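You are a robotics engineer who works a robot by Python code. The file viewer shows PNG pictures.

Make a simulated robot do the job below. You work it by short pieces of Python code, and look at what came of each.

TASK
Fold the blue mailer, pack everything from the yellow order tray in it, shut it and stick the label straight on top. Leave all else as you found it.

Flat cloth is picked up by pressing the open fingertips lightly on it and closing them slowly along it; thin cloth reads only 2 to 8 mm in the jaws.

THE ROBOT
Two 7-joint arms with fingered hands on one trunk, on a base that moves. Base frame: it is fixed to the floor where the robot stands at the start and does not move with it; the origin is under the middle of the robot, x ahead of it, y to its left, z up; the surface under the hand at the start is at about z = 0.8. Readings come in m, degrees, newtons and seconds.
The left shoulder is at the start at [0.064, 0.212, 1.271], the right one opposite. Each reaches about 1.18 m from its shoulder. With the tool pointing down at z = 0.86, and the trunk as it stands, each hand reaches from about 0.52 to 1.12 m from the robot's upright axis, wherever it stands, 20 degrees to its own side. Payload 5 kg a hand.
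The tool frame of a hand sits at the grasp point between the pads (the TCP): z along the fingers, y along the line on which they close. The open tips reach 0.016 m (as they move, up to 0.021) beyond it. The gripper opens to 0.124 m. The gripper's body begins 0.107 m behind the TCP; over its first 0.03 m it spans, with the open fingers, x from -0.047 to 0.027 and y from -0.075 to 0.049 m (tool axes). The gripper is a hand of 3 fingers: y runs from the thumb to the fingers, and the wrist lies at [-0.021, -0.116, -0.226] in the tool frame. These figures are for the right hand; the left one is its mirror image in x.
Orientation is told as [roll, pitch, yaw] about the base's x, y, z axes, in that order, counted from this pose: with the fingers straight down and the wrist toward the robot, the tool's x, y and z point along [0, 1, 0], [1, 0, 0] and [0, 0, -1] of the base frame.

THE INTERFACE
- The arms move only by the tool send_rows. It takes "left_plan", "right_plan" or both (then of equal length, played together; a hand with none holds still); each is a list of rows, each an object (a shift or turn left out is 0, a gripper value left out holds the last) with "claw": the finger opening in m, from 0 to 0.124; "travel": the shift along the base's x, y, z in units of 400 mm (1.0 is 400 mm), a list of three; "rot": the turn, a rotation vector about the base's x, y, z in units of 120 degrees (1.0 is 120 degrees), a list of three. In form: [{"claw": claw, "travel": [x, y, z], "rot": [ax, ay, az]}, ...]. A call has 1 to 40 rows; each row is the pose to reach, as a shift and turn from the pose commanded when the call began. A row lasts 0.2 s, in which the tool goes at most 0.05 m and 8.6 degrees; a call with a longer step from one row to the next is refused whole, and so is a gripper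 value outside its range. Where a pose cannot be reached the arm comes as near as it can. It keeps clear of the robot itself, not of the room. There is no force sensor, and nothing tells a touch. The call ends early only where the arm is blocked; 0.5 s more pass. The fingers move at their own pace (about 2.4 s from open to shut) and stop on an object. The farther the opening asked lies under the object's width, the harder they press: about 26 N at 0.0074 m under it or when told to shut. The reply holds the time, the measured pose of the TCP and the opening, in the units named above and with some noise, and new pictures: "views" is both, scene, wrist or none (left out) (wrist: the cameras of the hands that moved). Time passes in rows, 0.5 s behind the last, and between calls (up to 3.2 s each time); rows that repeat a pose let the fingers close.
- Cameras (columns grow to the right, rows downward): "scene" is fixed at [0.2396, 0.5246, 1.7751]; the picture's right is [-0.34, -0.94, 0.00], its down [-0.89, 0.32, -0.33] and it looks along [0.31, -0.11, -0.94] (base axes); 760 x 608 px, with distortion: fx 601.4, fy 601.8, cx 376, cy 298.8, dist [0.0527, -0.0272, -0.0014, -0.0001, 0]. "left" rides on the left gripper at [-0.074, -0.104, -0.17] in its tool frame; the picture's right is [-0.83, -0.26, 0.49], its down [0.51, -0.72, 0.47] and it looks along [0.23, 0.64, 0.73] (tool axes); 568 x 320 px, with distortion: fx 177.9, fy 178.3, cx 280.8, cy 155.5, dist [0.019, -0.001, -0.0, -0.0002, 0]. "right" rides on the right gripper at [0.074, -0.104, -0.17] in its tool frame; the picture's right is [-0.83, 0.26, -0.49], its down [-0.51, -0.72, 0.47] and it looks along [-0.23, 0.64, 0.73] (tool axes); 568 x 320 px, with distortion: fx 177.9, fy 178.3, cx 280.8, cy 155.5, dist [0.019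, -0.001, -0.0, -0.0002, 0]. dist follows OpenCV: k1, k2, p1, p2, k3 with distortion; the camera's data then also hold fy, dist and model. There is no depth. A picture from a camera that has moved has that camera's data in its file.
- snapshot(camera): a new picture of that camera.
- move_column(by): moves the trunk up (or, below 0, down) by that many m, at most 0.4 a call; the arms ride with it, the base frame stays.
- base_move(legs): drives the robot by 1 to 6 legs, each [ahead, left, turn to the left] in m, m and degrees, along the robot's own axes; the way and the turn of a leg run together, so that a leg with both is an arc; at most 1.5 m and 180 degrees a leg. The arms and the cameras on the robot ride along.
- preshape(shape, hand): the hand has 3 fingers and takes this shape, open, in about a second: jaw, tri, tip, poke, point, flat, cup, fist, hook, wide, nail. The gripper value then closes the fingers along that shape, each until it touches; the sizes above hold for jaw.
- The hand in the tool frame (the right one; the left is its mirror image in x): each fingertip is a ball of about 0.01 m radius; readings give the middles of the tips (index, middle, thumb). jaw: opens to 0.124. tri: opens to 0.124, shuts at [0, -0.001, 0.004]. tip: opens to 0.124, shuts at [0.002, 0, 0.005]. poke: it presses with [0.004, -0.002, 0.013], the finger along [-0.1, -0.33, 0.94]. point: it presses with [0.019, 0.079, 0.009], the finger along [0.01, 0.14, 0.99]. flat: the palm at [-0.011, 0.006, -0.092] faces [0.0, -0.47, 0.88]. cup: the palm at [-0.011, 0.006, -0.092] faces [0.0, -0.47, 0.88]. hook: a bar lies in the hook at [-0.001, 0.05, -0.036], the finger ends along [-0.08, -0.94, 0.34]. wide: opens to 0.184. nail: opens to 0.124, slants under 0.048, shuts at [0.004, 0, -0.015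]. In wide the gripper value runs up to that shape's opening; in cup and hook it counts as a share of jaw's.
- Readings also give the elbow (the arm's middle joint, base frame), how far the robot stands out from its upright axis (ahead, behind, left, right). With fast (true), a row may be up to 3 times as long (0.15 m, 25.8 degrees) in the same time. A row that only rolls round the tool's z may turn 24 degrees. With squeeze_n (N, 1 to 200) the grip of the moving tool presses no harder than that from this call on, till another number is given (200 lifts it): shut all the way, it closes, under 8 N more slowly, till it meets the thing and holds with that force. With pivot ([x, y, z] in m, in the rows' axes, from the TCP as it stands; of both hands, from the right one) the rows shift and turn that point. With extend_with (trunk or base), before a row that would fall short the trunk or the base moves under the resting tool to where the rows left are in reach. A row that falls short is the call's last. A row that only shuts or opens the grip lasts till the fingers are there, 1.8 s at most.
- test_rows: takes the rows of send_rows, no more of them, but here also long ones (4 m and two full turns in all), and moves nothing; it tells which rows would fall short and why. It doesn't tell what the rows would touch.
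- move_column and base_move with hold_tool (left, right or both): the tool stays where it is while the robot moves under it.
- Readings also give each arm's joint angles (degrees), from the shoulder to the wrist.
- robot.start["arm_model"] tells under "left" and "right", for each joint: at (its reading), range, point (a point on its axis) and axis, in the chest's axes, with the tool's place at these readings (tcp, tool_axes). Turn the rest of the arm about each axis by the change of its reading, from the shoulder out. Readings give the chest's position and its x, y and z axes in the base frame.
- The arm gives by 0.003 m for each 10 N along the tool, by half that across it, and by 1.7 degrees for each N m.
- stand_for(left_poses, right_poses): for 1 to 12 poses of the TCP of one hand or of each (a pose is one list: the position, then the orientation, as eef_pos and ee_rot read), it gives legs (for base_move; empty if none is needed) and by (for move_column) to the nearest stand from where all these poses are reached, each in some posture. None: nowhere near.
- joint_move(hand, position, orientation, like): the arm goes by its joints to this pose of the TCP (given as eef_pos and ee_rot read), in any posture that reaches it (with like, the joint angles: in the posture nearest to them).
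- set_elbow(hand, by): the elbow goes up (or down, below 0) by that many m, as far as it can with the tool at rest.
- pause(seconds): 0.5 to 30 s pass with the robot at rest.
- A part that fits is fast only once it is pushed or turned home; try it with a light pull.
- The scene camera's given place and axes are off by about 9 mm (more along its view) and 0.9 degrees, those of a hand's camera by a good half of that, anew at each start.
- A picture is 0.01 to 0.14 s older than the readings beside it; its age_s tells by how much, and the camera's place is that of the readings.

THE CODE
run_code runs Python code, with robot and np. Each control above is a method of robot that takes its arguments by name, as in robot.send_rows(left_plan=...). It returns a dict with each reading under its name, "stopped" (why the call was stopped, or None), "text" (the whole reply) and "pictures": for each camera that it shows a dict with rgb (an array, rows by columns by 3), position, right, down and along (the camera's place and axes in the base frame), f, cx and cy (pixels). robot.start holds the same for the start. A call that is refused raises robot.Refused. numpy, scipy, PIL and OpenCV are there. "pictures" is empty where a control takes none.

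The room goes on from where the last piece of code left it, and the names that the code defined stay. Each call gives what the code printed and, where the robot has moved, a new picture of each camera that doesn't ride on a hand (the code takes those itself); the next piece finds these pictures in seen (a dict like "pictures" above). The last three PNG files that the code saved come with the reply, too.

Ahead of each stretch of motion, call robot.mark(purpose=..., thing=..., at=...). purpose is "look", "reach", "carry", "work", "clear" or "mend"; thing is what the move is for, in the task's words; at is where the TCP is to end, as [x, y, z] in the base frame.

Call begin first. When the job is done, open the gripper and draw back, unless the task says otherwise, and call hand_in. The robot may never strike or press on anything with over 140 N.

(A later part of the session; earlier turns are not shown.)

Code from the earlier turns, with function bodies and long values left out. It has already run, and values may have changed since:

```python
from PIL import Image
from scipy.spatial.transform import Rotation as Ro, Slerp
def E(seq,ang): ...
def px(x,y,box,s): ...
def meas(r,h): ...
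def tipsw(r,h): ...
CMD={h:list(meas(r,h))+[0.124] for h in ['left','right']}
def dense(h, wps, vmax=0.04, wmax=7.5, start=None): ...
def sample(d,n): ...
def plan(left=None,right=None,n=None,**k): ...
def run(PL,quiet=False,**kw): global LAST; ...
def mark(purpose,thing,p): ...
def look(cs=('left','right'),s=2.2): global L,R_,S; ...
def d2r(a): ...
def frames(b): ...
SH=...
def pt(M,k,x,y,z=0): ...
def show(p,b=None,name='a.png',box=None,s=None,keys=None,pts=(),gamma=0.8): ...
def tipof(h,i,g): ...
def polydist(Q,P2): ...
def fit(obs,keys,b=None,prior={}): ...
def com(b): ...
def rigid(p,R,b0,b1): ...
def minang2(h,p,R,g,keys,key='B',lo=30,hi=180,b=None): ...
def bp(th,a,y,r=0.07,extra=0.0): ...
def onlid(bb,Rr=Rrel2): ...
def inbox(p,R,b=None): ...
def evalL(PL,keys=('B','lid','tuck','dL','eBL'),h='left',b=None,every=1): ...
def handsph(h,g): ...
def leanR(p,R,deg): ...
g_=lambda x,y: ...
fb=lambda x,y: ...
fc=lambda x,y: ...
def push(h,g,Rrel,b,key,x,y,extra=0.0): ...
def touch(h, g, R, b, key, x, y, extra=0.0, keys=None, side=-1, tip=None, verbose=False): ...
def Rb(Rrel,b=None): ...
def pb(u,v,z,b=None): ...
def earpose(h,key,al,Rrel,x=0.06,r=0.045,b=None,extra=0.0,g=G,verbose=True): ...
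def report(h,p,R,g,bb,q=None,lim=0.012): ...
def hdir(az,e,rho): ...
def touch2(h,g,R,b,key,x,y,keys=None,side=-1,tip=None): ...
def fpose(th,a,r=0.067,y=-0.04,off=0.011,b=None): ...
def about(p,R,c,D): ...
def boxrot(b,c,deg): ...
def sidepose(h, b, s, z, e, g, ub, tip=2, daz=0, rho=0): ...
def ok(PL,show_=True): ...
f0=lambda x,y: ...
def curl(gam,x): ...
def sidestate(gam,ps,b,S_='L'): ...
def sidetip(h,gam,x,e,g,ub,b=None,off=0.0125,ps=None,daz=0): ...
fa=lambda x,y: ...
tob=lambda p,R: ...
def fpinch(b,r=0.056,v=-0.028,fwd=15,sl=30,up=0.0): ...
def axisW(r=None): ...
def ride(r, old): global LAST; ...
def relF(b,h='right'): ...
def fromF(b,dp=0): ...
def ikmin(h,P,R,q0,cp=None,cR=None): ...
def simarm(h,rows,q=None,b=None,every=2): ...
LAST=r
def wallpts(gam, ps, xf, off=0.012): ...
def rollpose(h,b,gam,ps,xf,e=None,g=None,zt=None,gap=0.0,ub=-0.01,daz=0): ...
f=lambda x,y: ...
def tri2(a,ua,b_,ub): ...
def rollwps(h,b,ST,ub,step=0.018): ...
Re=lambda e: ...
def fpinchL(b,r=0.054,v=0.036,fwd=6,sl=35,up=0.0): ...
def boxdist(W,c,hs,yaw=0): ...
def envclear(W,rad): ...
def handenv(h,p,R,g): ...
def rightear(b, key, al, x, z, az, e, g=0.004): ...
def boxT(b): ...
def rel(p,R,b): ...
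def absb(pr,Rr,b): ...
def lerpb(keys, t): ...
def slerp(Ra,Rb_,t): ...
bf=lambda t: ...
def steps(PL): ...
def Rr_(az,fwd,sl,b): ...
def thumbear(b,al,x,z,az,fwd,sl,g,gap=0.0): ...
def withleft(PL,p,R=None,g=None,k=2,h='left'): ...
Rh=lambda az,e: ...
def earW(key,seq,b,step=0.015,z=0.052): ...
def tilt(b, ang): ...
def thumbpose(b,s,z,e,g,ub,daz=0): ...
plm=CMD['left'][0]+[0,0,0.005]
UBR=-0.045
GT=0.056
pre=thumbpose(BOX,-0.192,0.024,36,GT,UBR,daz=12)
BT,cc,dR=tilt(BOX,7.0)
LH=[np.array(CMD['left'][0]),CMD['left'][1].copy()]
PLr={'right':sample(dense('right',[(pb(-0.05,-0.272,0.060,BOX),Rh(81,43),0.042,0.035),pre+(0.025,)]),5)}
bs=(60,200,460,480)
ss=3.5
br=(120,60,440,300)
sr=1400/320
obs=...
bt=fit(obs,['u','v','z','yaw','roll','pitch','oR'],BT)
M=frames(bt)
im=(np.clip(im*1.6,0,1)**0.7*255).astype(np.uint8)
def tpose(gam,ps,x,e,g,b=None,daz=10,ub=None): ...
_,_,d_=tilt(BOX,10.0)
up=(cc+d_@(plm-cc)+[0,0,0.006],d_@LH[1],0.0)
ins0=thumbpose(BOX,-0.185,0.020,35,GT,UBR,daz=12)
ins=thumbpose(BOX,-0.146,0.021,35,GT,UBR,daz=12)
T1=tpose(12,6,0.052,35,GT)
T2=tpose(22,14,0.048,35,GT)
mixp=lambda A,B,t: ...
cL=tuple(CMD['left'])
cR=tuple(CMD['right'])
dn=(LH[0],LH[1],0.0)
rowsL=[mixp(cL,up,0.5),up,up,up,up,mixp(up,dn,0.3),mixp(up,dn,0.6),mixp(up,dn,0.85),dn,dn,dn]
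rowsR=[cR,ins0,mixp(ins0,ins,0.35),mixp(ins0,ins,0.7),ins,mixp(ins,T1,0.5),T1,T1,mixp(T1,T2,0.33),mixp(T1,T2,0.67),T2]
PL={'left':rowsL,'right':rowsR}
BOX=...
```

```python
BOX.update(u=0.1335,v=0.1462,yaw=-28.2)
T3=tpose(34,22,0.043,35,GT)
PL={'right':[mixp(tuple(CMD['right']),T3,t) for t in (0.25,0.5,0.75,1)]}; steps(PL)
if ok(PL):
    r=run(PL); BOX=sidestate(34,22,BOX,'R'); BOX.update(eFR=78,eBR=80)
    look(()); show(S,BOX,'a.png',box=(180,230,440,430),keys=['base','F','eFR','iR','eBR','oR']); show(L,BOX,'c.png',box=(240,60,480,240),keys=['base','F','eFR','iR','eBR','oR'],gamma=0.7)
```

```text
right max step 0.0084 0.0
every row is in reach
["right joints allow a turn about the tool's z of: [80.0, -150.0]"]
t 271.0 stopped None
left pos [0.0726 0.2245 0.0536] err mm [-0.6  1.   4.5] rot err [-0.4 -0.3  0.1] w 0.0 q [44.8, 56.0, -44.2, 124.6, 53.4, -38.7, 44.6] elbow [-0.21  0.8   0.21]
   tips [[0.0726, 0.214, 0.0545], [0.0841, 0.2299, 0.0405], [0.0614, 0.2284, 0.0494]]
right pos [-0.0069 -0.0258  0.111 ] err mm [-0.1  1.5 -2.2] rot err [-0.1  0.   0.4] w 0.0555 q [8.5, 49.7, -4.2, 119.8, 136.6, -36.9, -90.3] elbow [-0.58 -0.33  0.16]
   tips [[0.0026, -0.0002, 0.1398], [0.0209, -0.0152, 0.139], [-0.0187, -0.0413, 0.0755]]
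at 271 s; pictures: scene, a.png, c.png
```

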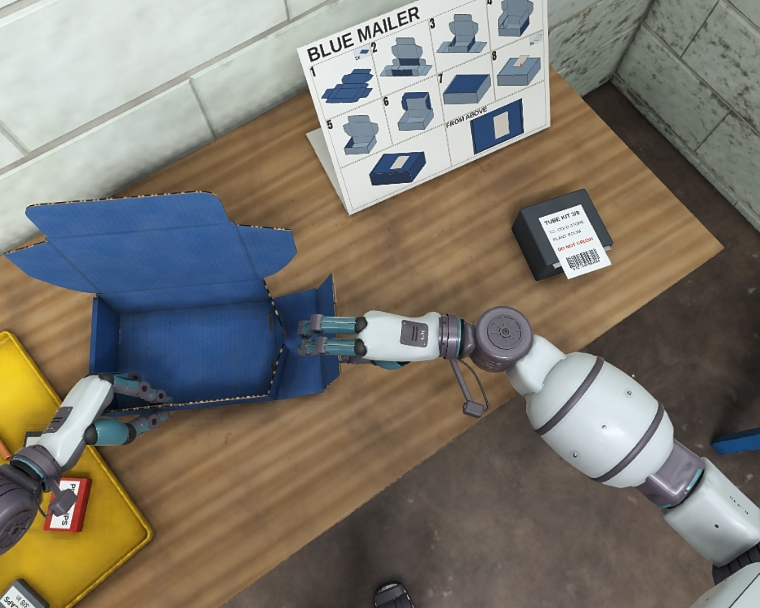

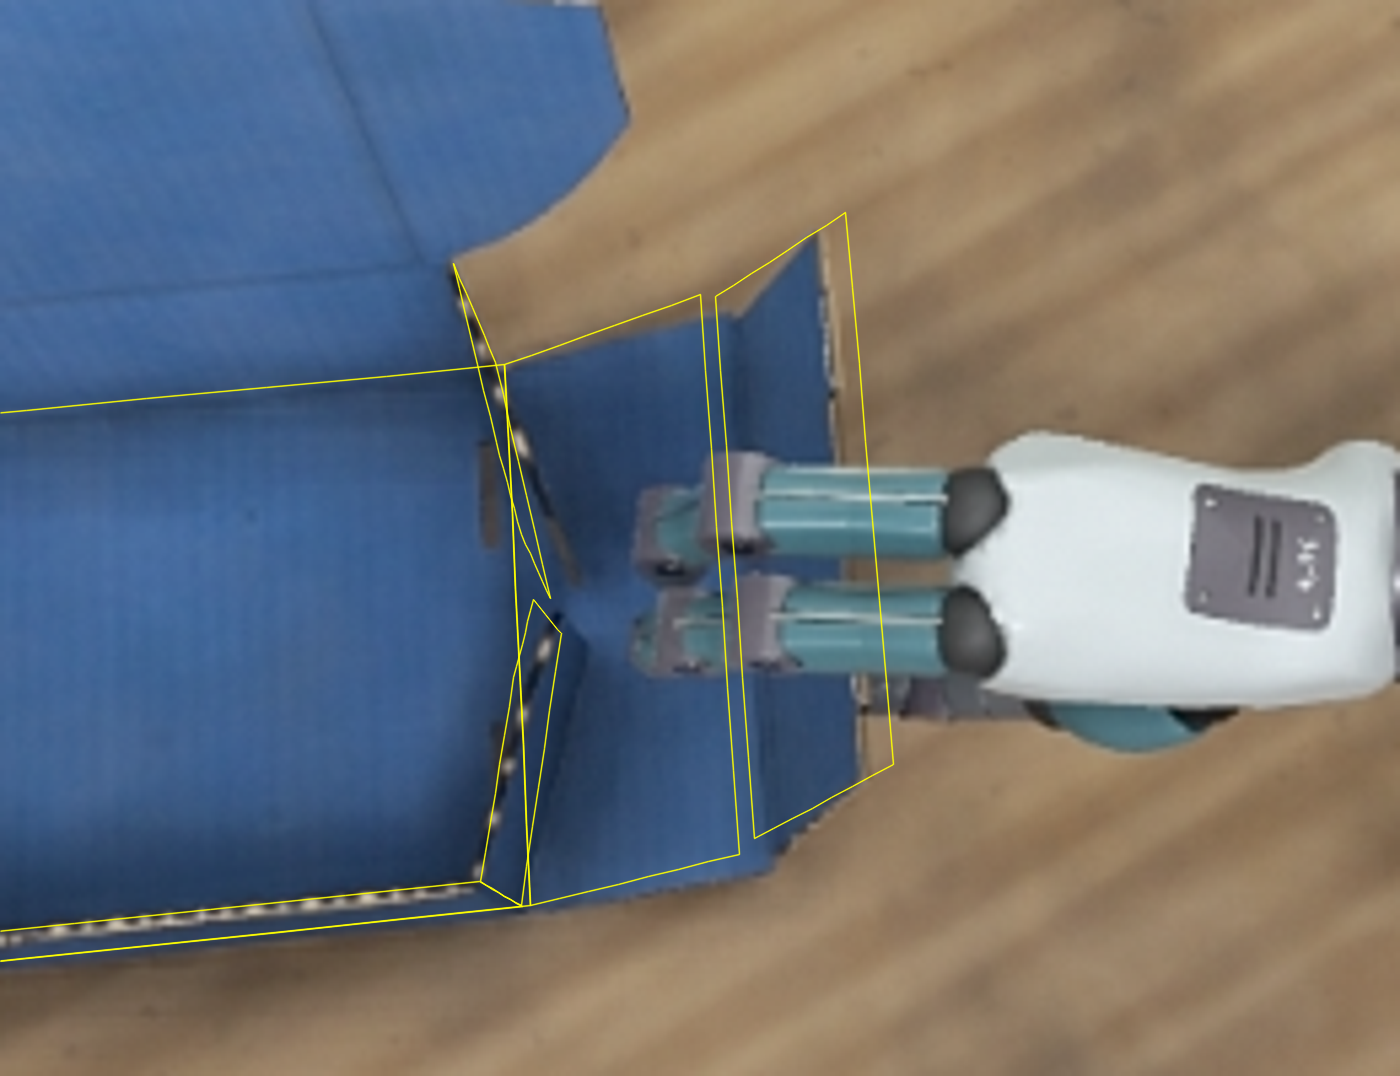

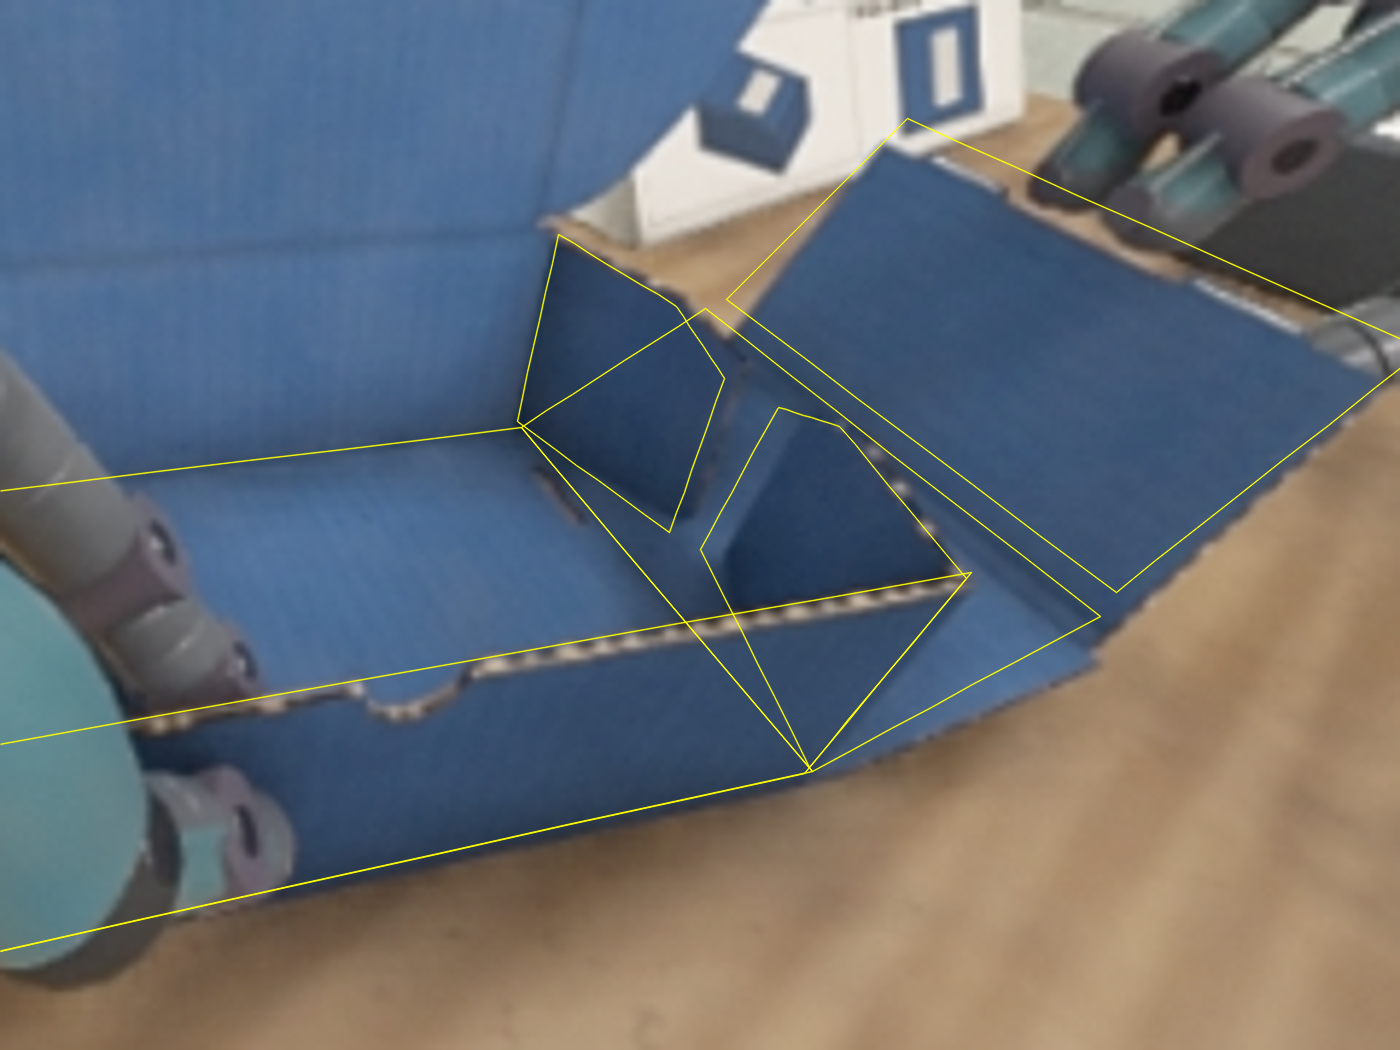

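```python
bs=(180,230,440,430); ss=1400/260; bl=(240,60,480,240); sl=1400/240
obs=[(S,('iR',0.078,0.081),px(820,232,bs,ss)),(S,('iR',0.078,-0.081),px(860,778,bs,ss)),(S,('oR',0.081,-0.087),px(773,871,bs,ss)),(S,('oR',0.081,0.087),px(728,313,bs,ss)),(S,('base',0.046,-0.127),px(488,495,bs,ss)),(S,('B',0.08,-0.13),px(450,262,bs,ss)),(S,('F',0.08,0.13),px(477,886,bs,ss)),(S,('base',-0.087,-0.132),px(528,906,bs,ss)),
(S,('eBR',0.083,0.004),px(578,583,bs,ss)),(S,('eFR',0.083,-0.062),px(558,615,bs,ss)),
(L,('iR',0.078,0.081),px(882,147,bl,sl)),(L,('oR',0.081,-0.087),px(1100,662,bl,sl)),(L,('base',-0.087,-0.132),px(812,772,bl,sl)),(L,('F',0.08,0.13),px(968,582,bl,sl))]
b=fit(obs,['u','v','yaw','oR','iR','F','B','eBR','eFR'],dict(BOX,sR=22))
ps=b['sR']+b['iR']; BOX=sidestate(b['oR'],ps,b,'R'); print(ps)
for i in range(3): print(rel(tipsw('right')[i] if False else meas(LAST,'right')[0]+meas(LAST,'right')[1]@np.array(LAST['right_fingertips'][i]),np.eye(3),BOX)[0].round(4))
def pdist(h,p,R,g,b,key,who=None):
    C,rad,nm=handsph(h,g); M=frames(b); Q=((C@R.T+p)-M[key][:3,3])@M[key][:3,:3]; d=polydist(Q,SH[key])-rad-0.001
    if who: d=np.where([n in who for n in nm],d,9)
    i=d.argmin(); return d[i],nm[i],Q[i]
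def spread(gam,ps,e,daz,fu,fs,fz,b):
    bb=sidestate(gam,ps,b,'R'); R=Rb(hdir(90-daz,e,0),bb); f=pb(fu,-(0.132-fs),fz,bb)
    for g in np.arange(0.124,0.01,-0.001):
        p=f-R@(tipof('right',0,g)+tipof('right',1,g))/2; d,nm,Q=pdist('right',p,R,g,bb,'iR',('thumb',))
        if d<0.0003: break
    return p,R,float(g),bb,Q
SP=[]; q=None
for gam,ps_,e,daz,fu,fs,fz,al in [(20,44,55,20,-0.019,-0.052,0.108,72),(20,42,74,27,-0.004,-0.046,0.076,72),(20,42,85,28,0.0,-0.042,0.056,72),(29,35,85,26,0.0,-0.028,0.056,78),(44,27,84,25,0.0,-0.013,0.058,87),(54,26,70,22,-0.008,-0.002,0.10,85)]:
    p,R,g,bb,Q=spread(gam,ps_,e,daz,fu,fs,fz,dict(BOX,eFR=al,eBR=al)); SP.append((p,R,g,0.014)); print(gam,ps_,e,'g',round(g,3),'thumb at',Q.round(3),end=' '); q=report('right',p,R,g,bb,q)
```

```text
{'u': 0.133, 'v': 0.1479, 'yaw': -28.3, 'oR': 21.1, 'iR': 26.3, 'F': 84.9, 'B': 85.0, 'eBR': 72.4, 'eFR': 72.0} res [0.4 0.7 1.  0.6 0.7 0.6 0.3 1.  1.3 0.9 0.4 1.6 0.8 1.2]
48.27077867895116
[-0.0446 -0.1922  0.1398]
[-0.0214 -0.1967  0.139 ]
[-0.0438 -0.2385  0.0755]
20 44 55 g 0.057 thumb at [ 0.041 -0.046 -0.012] [ 0.001 -0.025  0.09 ] {'iR': ('thumb', 0)} arm 209 122 [ 10  46  -2 129  82 -37 -38] 0.0
20 42 74 g 0.055 thumb at [ 0.033 -0.042 -0.013] [ 0.012 -0.025  0.07 ] {'eFR': ('index', 8), 'iR': ('thumb', 0)} arm 200 185 [ 42  69 -42 132  47 -35  16] 0.0
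20 42 85 g 0.068 thumb at [ 0.084 -0.055 -0.014] [ 0.012 -0.027  0.057] {'eBR': ('middle', 1), 'eFR': ('index', -1), 'iR': ('thumb', 0)} arm 189 197 [ 56  67 -53 131  50 -48  18] 0.0
29 35 85 g 0.077 thumb at [ 0.094 -0.054 -0.01 ] [ 0.015 -0.018  0.056] {'eBR': ('middle', -4), 'eFR': ('index', -6), 'iR': ('thumb', 0)} arm 178 193 [ 57  66 -54 130  52 -49  16] 0.0
44 27 84 g 0.077 thumb at [ 0.09  -0.05  -0.017] [ 0.023 -0.006  0.058] {'eBR': ('middle', -7), 'eFR': ('index', -9), 'iR': ('thumb', 0)} arm 168 188 [ 57  64 -54 129  51 -49  15] 0.0
54 26 70 g 0.052 thumb at [ 0.006 -0.039 -0.012] [0.033 0.014 0.092] {'oR': ('thumb', 6), 'sR': ('thumb', 1), 'iR': ('thumb', 0)} arm 198 189 [ 47  65 -44 131  52 -35  10] 0.0
at 271 s; pictures: none, as the robot has not moved
```

```python
SP=[]
for gam,ps_,e,daz,fu,fs,fz,al in [(21,46,55,20,-0.019,-0.053,0.108,72),(21,43,73,27,-0.004,-0.050,0.078,72),(21,42,84,28,0.0,-0.045,0.057,72),(29,36,85,26,0.0,-0.031,0.056,78),(42,28,85,25,0.0,-0.017,0.057,87)]:
    p,R,g,bb,Q=spread(gam,ps_,e,daz,fu,fs,fz,dict(BOX,eFR=al,eBR=al)); SP.append((p,R,g,0.014)); print(g,Q.round(3))
Pa=sample(dense('right',SP[:3],wmax=7),8); Pb=sample(dense('right',SP[3:],start=Pa[-1]),4)
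PL={'right':Pa+Pb}; steps(PL); simarm('right',PL['right'],every=3)
if ok(PL):
    mark('mend','blue mailer (right ears, side wall stuck on them)',SP[-1][0])
    r=run(PL); BOX=sidestate(42,28,BOX,'R'); BOX.update(eFR=90,eBR=90)
    look(()); show(S,BOX,'a.png',box=(180,230,440,430),keys=['base','F','eFR','iR','eBR','oR']); show(L,BOX,'c.png',box=(240,60,480,240),keys=['base','F','eFR','iR','eBR','oR'],gamma=0.7); show(R_,BOX,'b.png',box=(120,60,440,300),keys=['base','F','eFR','iR','eBR','oR'],gamma=0.7)
```

```text
0.051999999999999935 [ 0.041 -0.045 -0.012]
0.04799999999999993 [ 0.033 -0.039 -0.012]
0.05899999999999994 [ 0.087 -0.053 -0.013]
0.06999999999999995 [ 0.093 -0.052 -0.012]
0.07599999999999996 [ 0.091 -0.05  -0.016]
right max step 0.009 6.6
0 [-0.004 -0.027  0.107] [  9  56  -8 123 133 -28 -84] 0.0 0.0 el [-0.57 -0.36  0.2 ] env 114 box 235
3 [ 0.004 -0.025  0.087] [ 17  63 -17 130  73 -23 -20] 0.0 0.0 el [-0.53 -0.4   0.24] env 159 box 222
6 [ 0.014 -0.027  0.066] [ 28  55 -21 131  53 -53   2] 0.0 0.0 el [-0.48 -0.37  0.19] env 159 box 186
9 [ 0.016 -0.02   0.057] [ 35  52 -26 130  52 -63   2] 0.0 0.0 el [-0.44 -0.36  0.18] env 160 box 167
11 [ 0.022 -0.009  0.057] [ 37  51 -27 129  52 -64   2] 0.0 0.0 el [-0.43 -0.35  0.17] env 157 box 159
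every row is in reach
["right joints allow a turn about the tool's z of: [130.0, -210.0]"]
t 275.1 stopped None
left pos [0.0739 0.2232 0.0539] err mm [ 0.7 -0.3  4.8] rot err [-0.4 -0.4  0.2] w 0.0 q [45.2, 56.1, -44.9, 124.4, 53.0, -38.4, 45.1] elbow [-0.21  0.79  0.21]
   tips [[0.0739, 0.2126, 0.0548], [0.0854, 0.2286, 0.0408], [0.0627, 0.227, 0.0497]]
right pos [ 0.0221 -0.008   0.059 ] err mm [0.6 1.2 1.6] rot err [ 0.2 -0.3  0. ] w 0.0784 q [36.7, 50.7, -26.8, 129.4, 52.2, -63.7, 1.6] elbow [-0.43 -0.35  0.17]
   tips [[0.0552, 0.0262, 0.0586], [0.069, 0.008, 0.0581], [-0.0198, -0.041, 0.0495]]
at 275 s; pictures: scene, a.png, c.png, b.png
```

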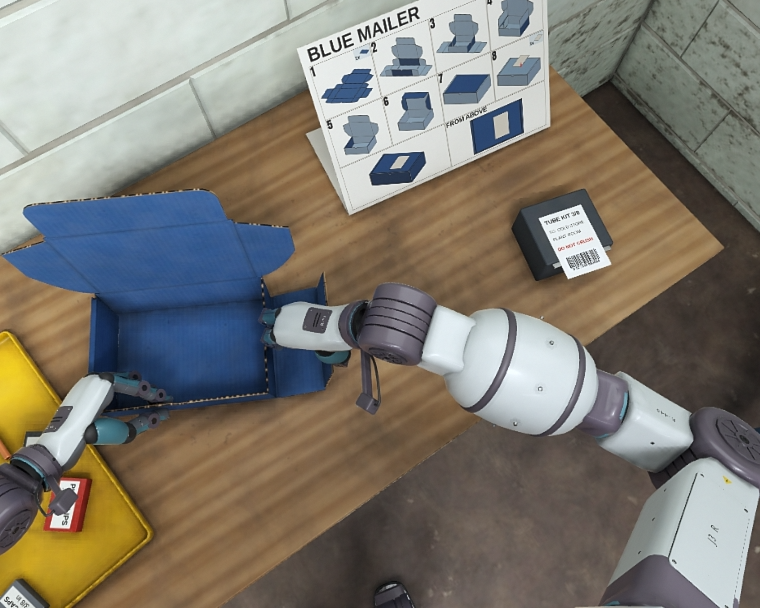

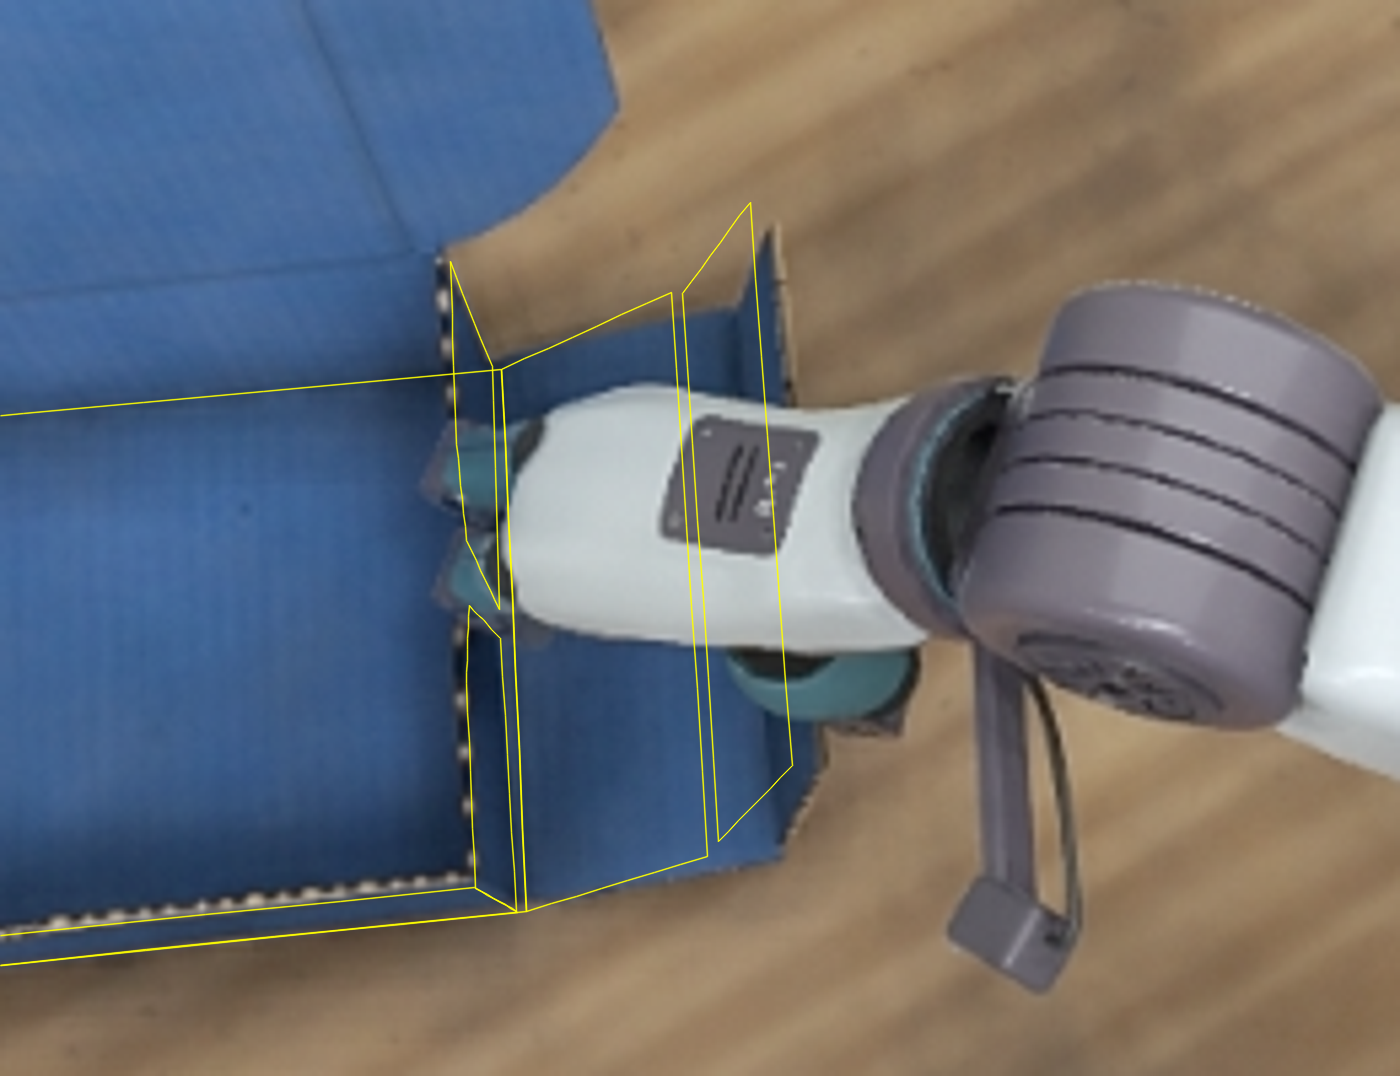

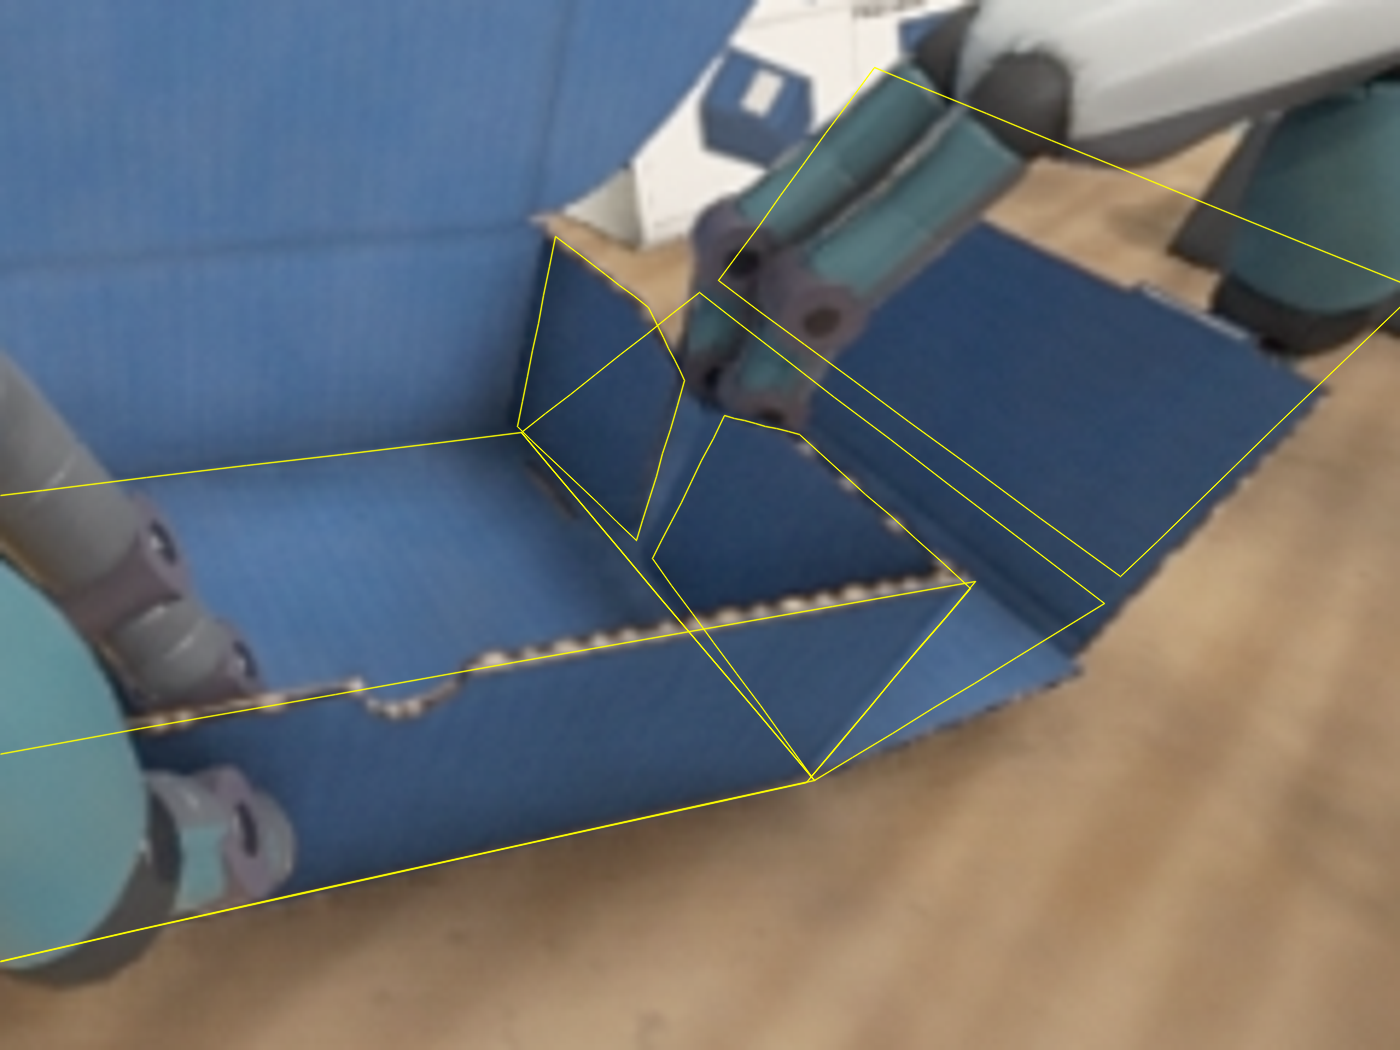

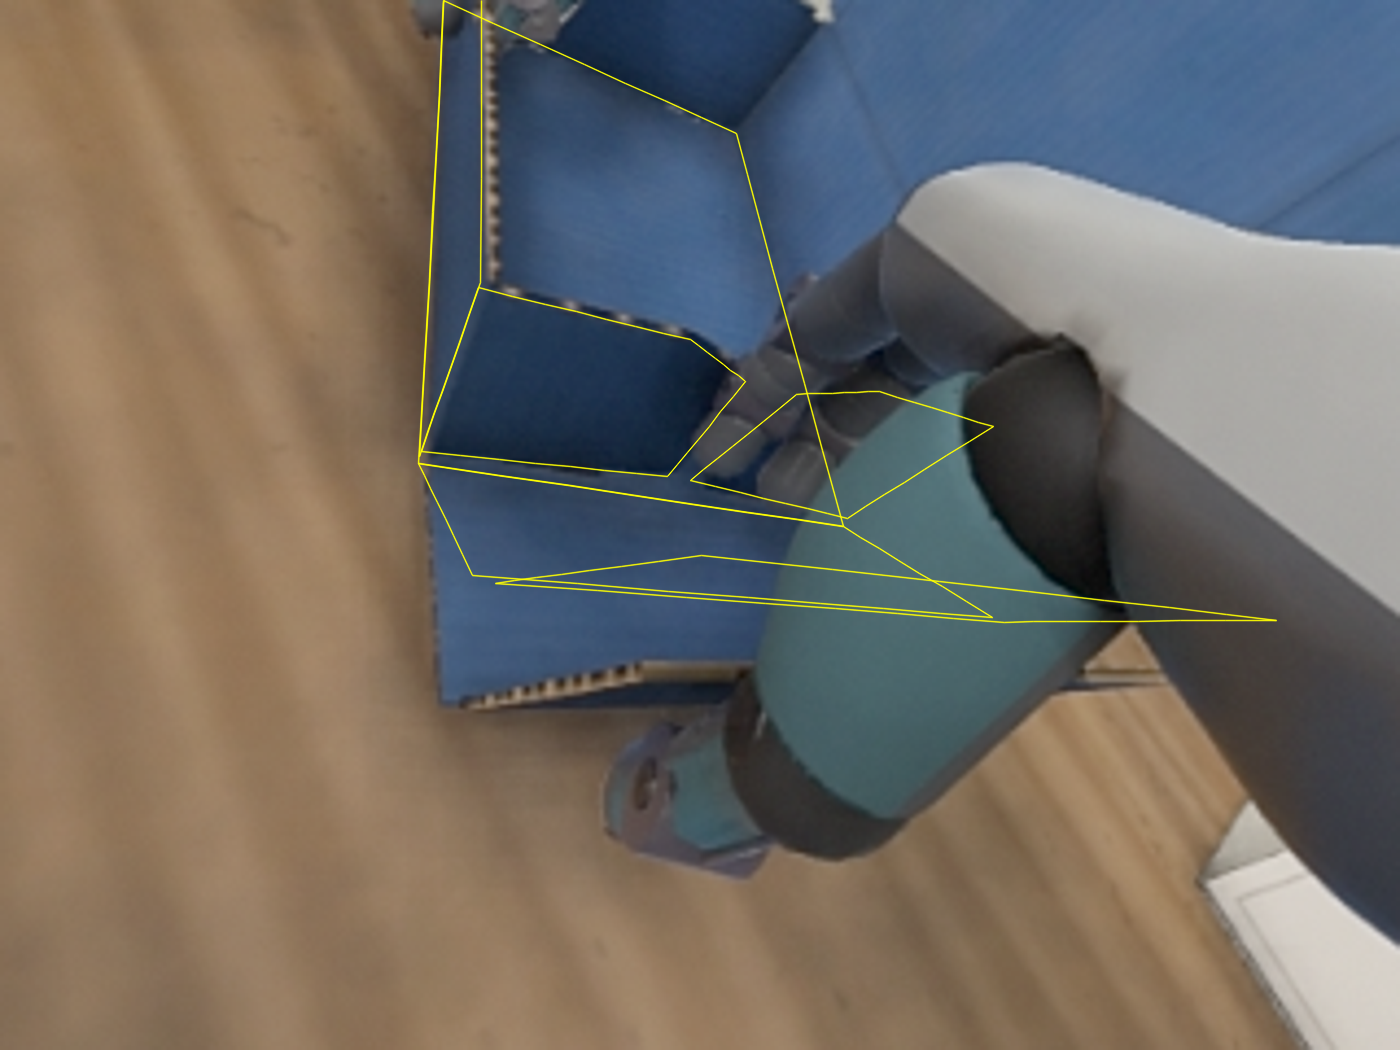

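```python
br=(120,60,440,300); sr=1400/320
obs=[(S,('iR',0.078,0.081),px(773,228,bs,ss)),(S,('oR',0.081,-0.087),px(780,857,bs,ss)),(S,('oR',0.081,0.087),px(735,310,bs,ss)),(S,('B',0.08,-0.13),px(441,253,bs,ss)),(S,('F',0.08,0.13),px(472,878,bs,ss)),(S,('base',-0.087,-0.132),px(525,899,bs,ss)),(S,('base',0.087,-0.132),px(497,358,bs,ss)),
(L,('iR',0.078,-0.081),px(1332,392,bl,sl)),(L,('oR',0.081,-0.087),px(1085,672,bl,sl)),(L,('base',-0.087,-0.132),px(808,770,bl,sl)),(L,('F',0.08,0.13),px(962,578,bl,sl)),
(R_,('oR',0.081,-0.087),px(440,708,br,sr)),(R_,('iR',0.078,-0.081),px(640,668,br,sr)),(R_,('base',-0.087,-0.132),px(425,455,br,sr))]
b=fit(obs,['u','v','yaw','oR','iR','F'],dict(BOX,sR=28,iR=28,oR=18))
ps=b['sR']+b['iR']; BOX=sidestate(b['oR'],ps,b,'R'); BOX.update(eFR=92,eBR=90)
pm,Rm=meas(LAST,'right'); TP=np.array(LAST['right_fingertips'])
def tob(P): return rel(P,np.eye(3),BOX)[0]
def sz(P): q_=tob(P); return np.array([q_[0],q_[1]+0.132,q_[2]])
print([sz(pm+Rm@t).round(3) for t in TP]); print(pdist('right',pm,Rm,0.078,BOX,'iR',('thumb',)))
def tipedge(gam,ps,ub=-0.05): return pt(frames(sidestate(gam,ps,BOX,'R')),'iR',0.081,ub)
for st in [(BOX['oR'],ps),(30,46),(42,38),(50,37),(58,35)]: print(st,sz(tipedge(*st)).round(3))
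print(CMD['right'][0].round(4),pm.round(4))
```

```text
{'u': 0.1344, 'v': 0.1478, 'yaw': -27.8, 'oR': 17.0, 'iR': 34.5, 'F': 85.2} res [0.3 0.8 0.7 0.8 1.  0.8 0.9 1.2 1.3 0.6 1.4 2.2 1.4 2.4]
[array([-0.013, -0.013,  0.059]), array([ 0.007, -0.022,  0.058]), array([-0.048, -0.107,  0.05 ])]
(np.float64(0.002612546844673317), 'thumb', array([ 0.02471995, -0.04965648, -0.01511255]))
(16.953233109151135, 62.45075067020794) [-0.05  -0.097  0.109]
(30, 46) [-0.05  -0.094  0.126]
(42, 38) [-0.05  -0.078  0.141]
(50, 37) [-0.05  -0.059  0.15 ]
(58, 35) [-0.05  -0.04   0.157]
[ 0.0215 -0.0092  0.0574] [ 0.0221 -0.008   0.059 ]
at 275 s; pictures: none, as the robot has not moved
```

```python
p0,R0,g0=CMD['right']; ct=R0.T@(tipedge(BOX['oR'],ps)-p0); print(ct.round(3))
axu=E('z',BOX['yaw'])@np.array([1.,0,0]); W=[]
for gam,ps_,dl,g in [(28,48,8,0.081),(41,39,16,0.087),(50,37,21,0.088)]:
    R=Ro.from_rotvec(-axu*d2r(dl)).as_matrix()@R0; c=ct+[0,-0.3*(g-g0),0]; p=tipedge(gam,ps_)-R@c
    W.append((p,R,g,0.01)); bb=sidestate(gam,ps_,BOX,'R')
    print([sz(p+R@tipof('right',i,g)).round(3) for i in range(3)],(R[2,2]).round(2)); report('right',p,R,g,bb)
PL=plan(right=W,wmax=4); print(len(PL['right'])); simarm('right',PL['right'])
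if ok(PL):
    mark('work','blue mailer (right side wall)',W[-1][0])
    r=run(PL); BOX=sidestate(50,37,BOX,'R'); BOX.update(eFR=98,eBR=98)
    look(()); show(S,BOX,'a.png',box=(180,230,440,430),keys=['base','F','eFR','iR','eBR','oR']); show(L,BOX,'c.png',box=(240,40,480,240),keys=['base','F','eFR','iR','eBR','oR'],gamma=0.7); show(R_,BOX,'b.png',box=(120,60,440,300),keys=['base','F','eFR','iR','eBR','oR'],gamma=0.7)
```

```text
[ 0.005 -0.039 -0.056]
[array([-0.012, -0.015,  0.059]), array([ 0.01 , -0.026,  0.061]), array([-0.048, -0.11 ,  0.065])] -1.0
[ 0.02  -0.014  0.066] {'eBR': ('middle', 3), 'eFR': ('index', 4), 'iR': ('thumb', 5)} arm 175 213 [ 69  63 -64 130  52 -58  18] 0.0
[array([-0.01 , -0.004,  0.065]), array([ 0.012, -0.014,  0.068]), array([-0.048, -0.103,  0.085])] -0.98
[ 0.025 -0.005  0.079] {'eBR': ('middle', -5), 'eFR': ('index', -5), 'iR': ('thumb', 4)} arm 173 229 [ 82  59 -74 130  53 -67  23] 0.0
[array([-0.01 ,  0.01 ,  0.069]), array([ 0.013, -0.   ,  0.072]), array([-0.048, -0.088,  0.098])] -0.96
[0.032 0.008 0.088] {'eBR': ('middle', -8), 'eFR': ('index', -6), 'iR': ('thumb', 4)} arm 167 229 [ 90  55 -81 128  54 -72  26] 0.0
6
0 [ 0.021 -0.011  0.062] [ 40  50 -29 130  51 -69   3] 0.0 0.0 el [-0.41 -0.35  0.17] env 163 box 167
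2 [ 0.022 -0.01   0.072] [ 46  48 -33 130  48 -80   5] 0.0 0.0 el [-0.37 -0.34  0.17] env 171 box 157
4 [0.028 0.001 0.083] [ 53  44 -37 129  46 -90   7] 0.0 0.0 el [-0.33 -0.32  0.17] env 139 box 143
5 [0.032 0.008 0.088] [ 55  42 -40 128  45 -94   7] 0.0 0.0 el [-0.31 -0.31  0.16] env 127 box 133
every row is in reach
["right joints allow a turn about the tool's z of: [50.0, -210.0]"]
t 276.7 stopped None
left pos [0.074  0.2233 0.0538] err mm [ 0.8 -0.3  4.7] rot err [-0.4 -0.4  0.2] w 0.0 q [45.2, 56.1, -44.9, 124.4, 53.0, -38.4, 45.1] elbow [-0.21  0.79  0.21]
   tips [[0.074, 0.2127, 0.0547], [0.0855, 0.2287, 0.0407], [0.0628, 0.2271, 0.0496]]
right pos [0.0332 0.0087 0.0867] err mm [ 1.   0.8 -0.9] rot err [ 0.1 -0.3  0.2] w 0.0892 q [55.2, 41.5, -39.9, 128.6, 44.5, -93.9, 7.5] elbow [-0.31 -0.31  0.16]
   tips [[0.0694, 0.0436, 0.0676], [0.0847, 0.0252, 0.0722], [-0.0106, -0.0243, 0.0956]]
at 277 s; pictures: scene, a.png, c.png, b.png
```

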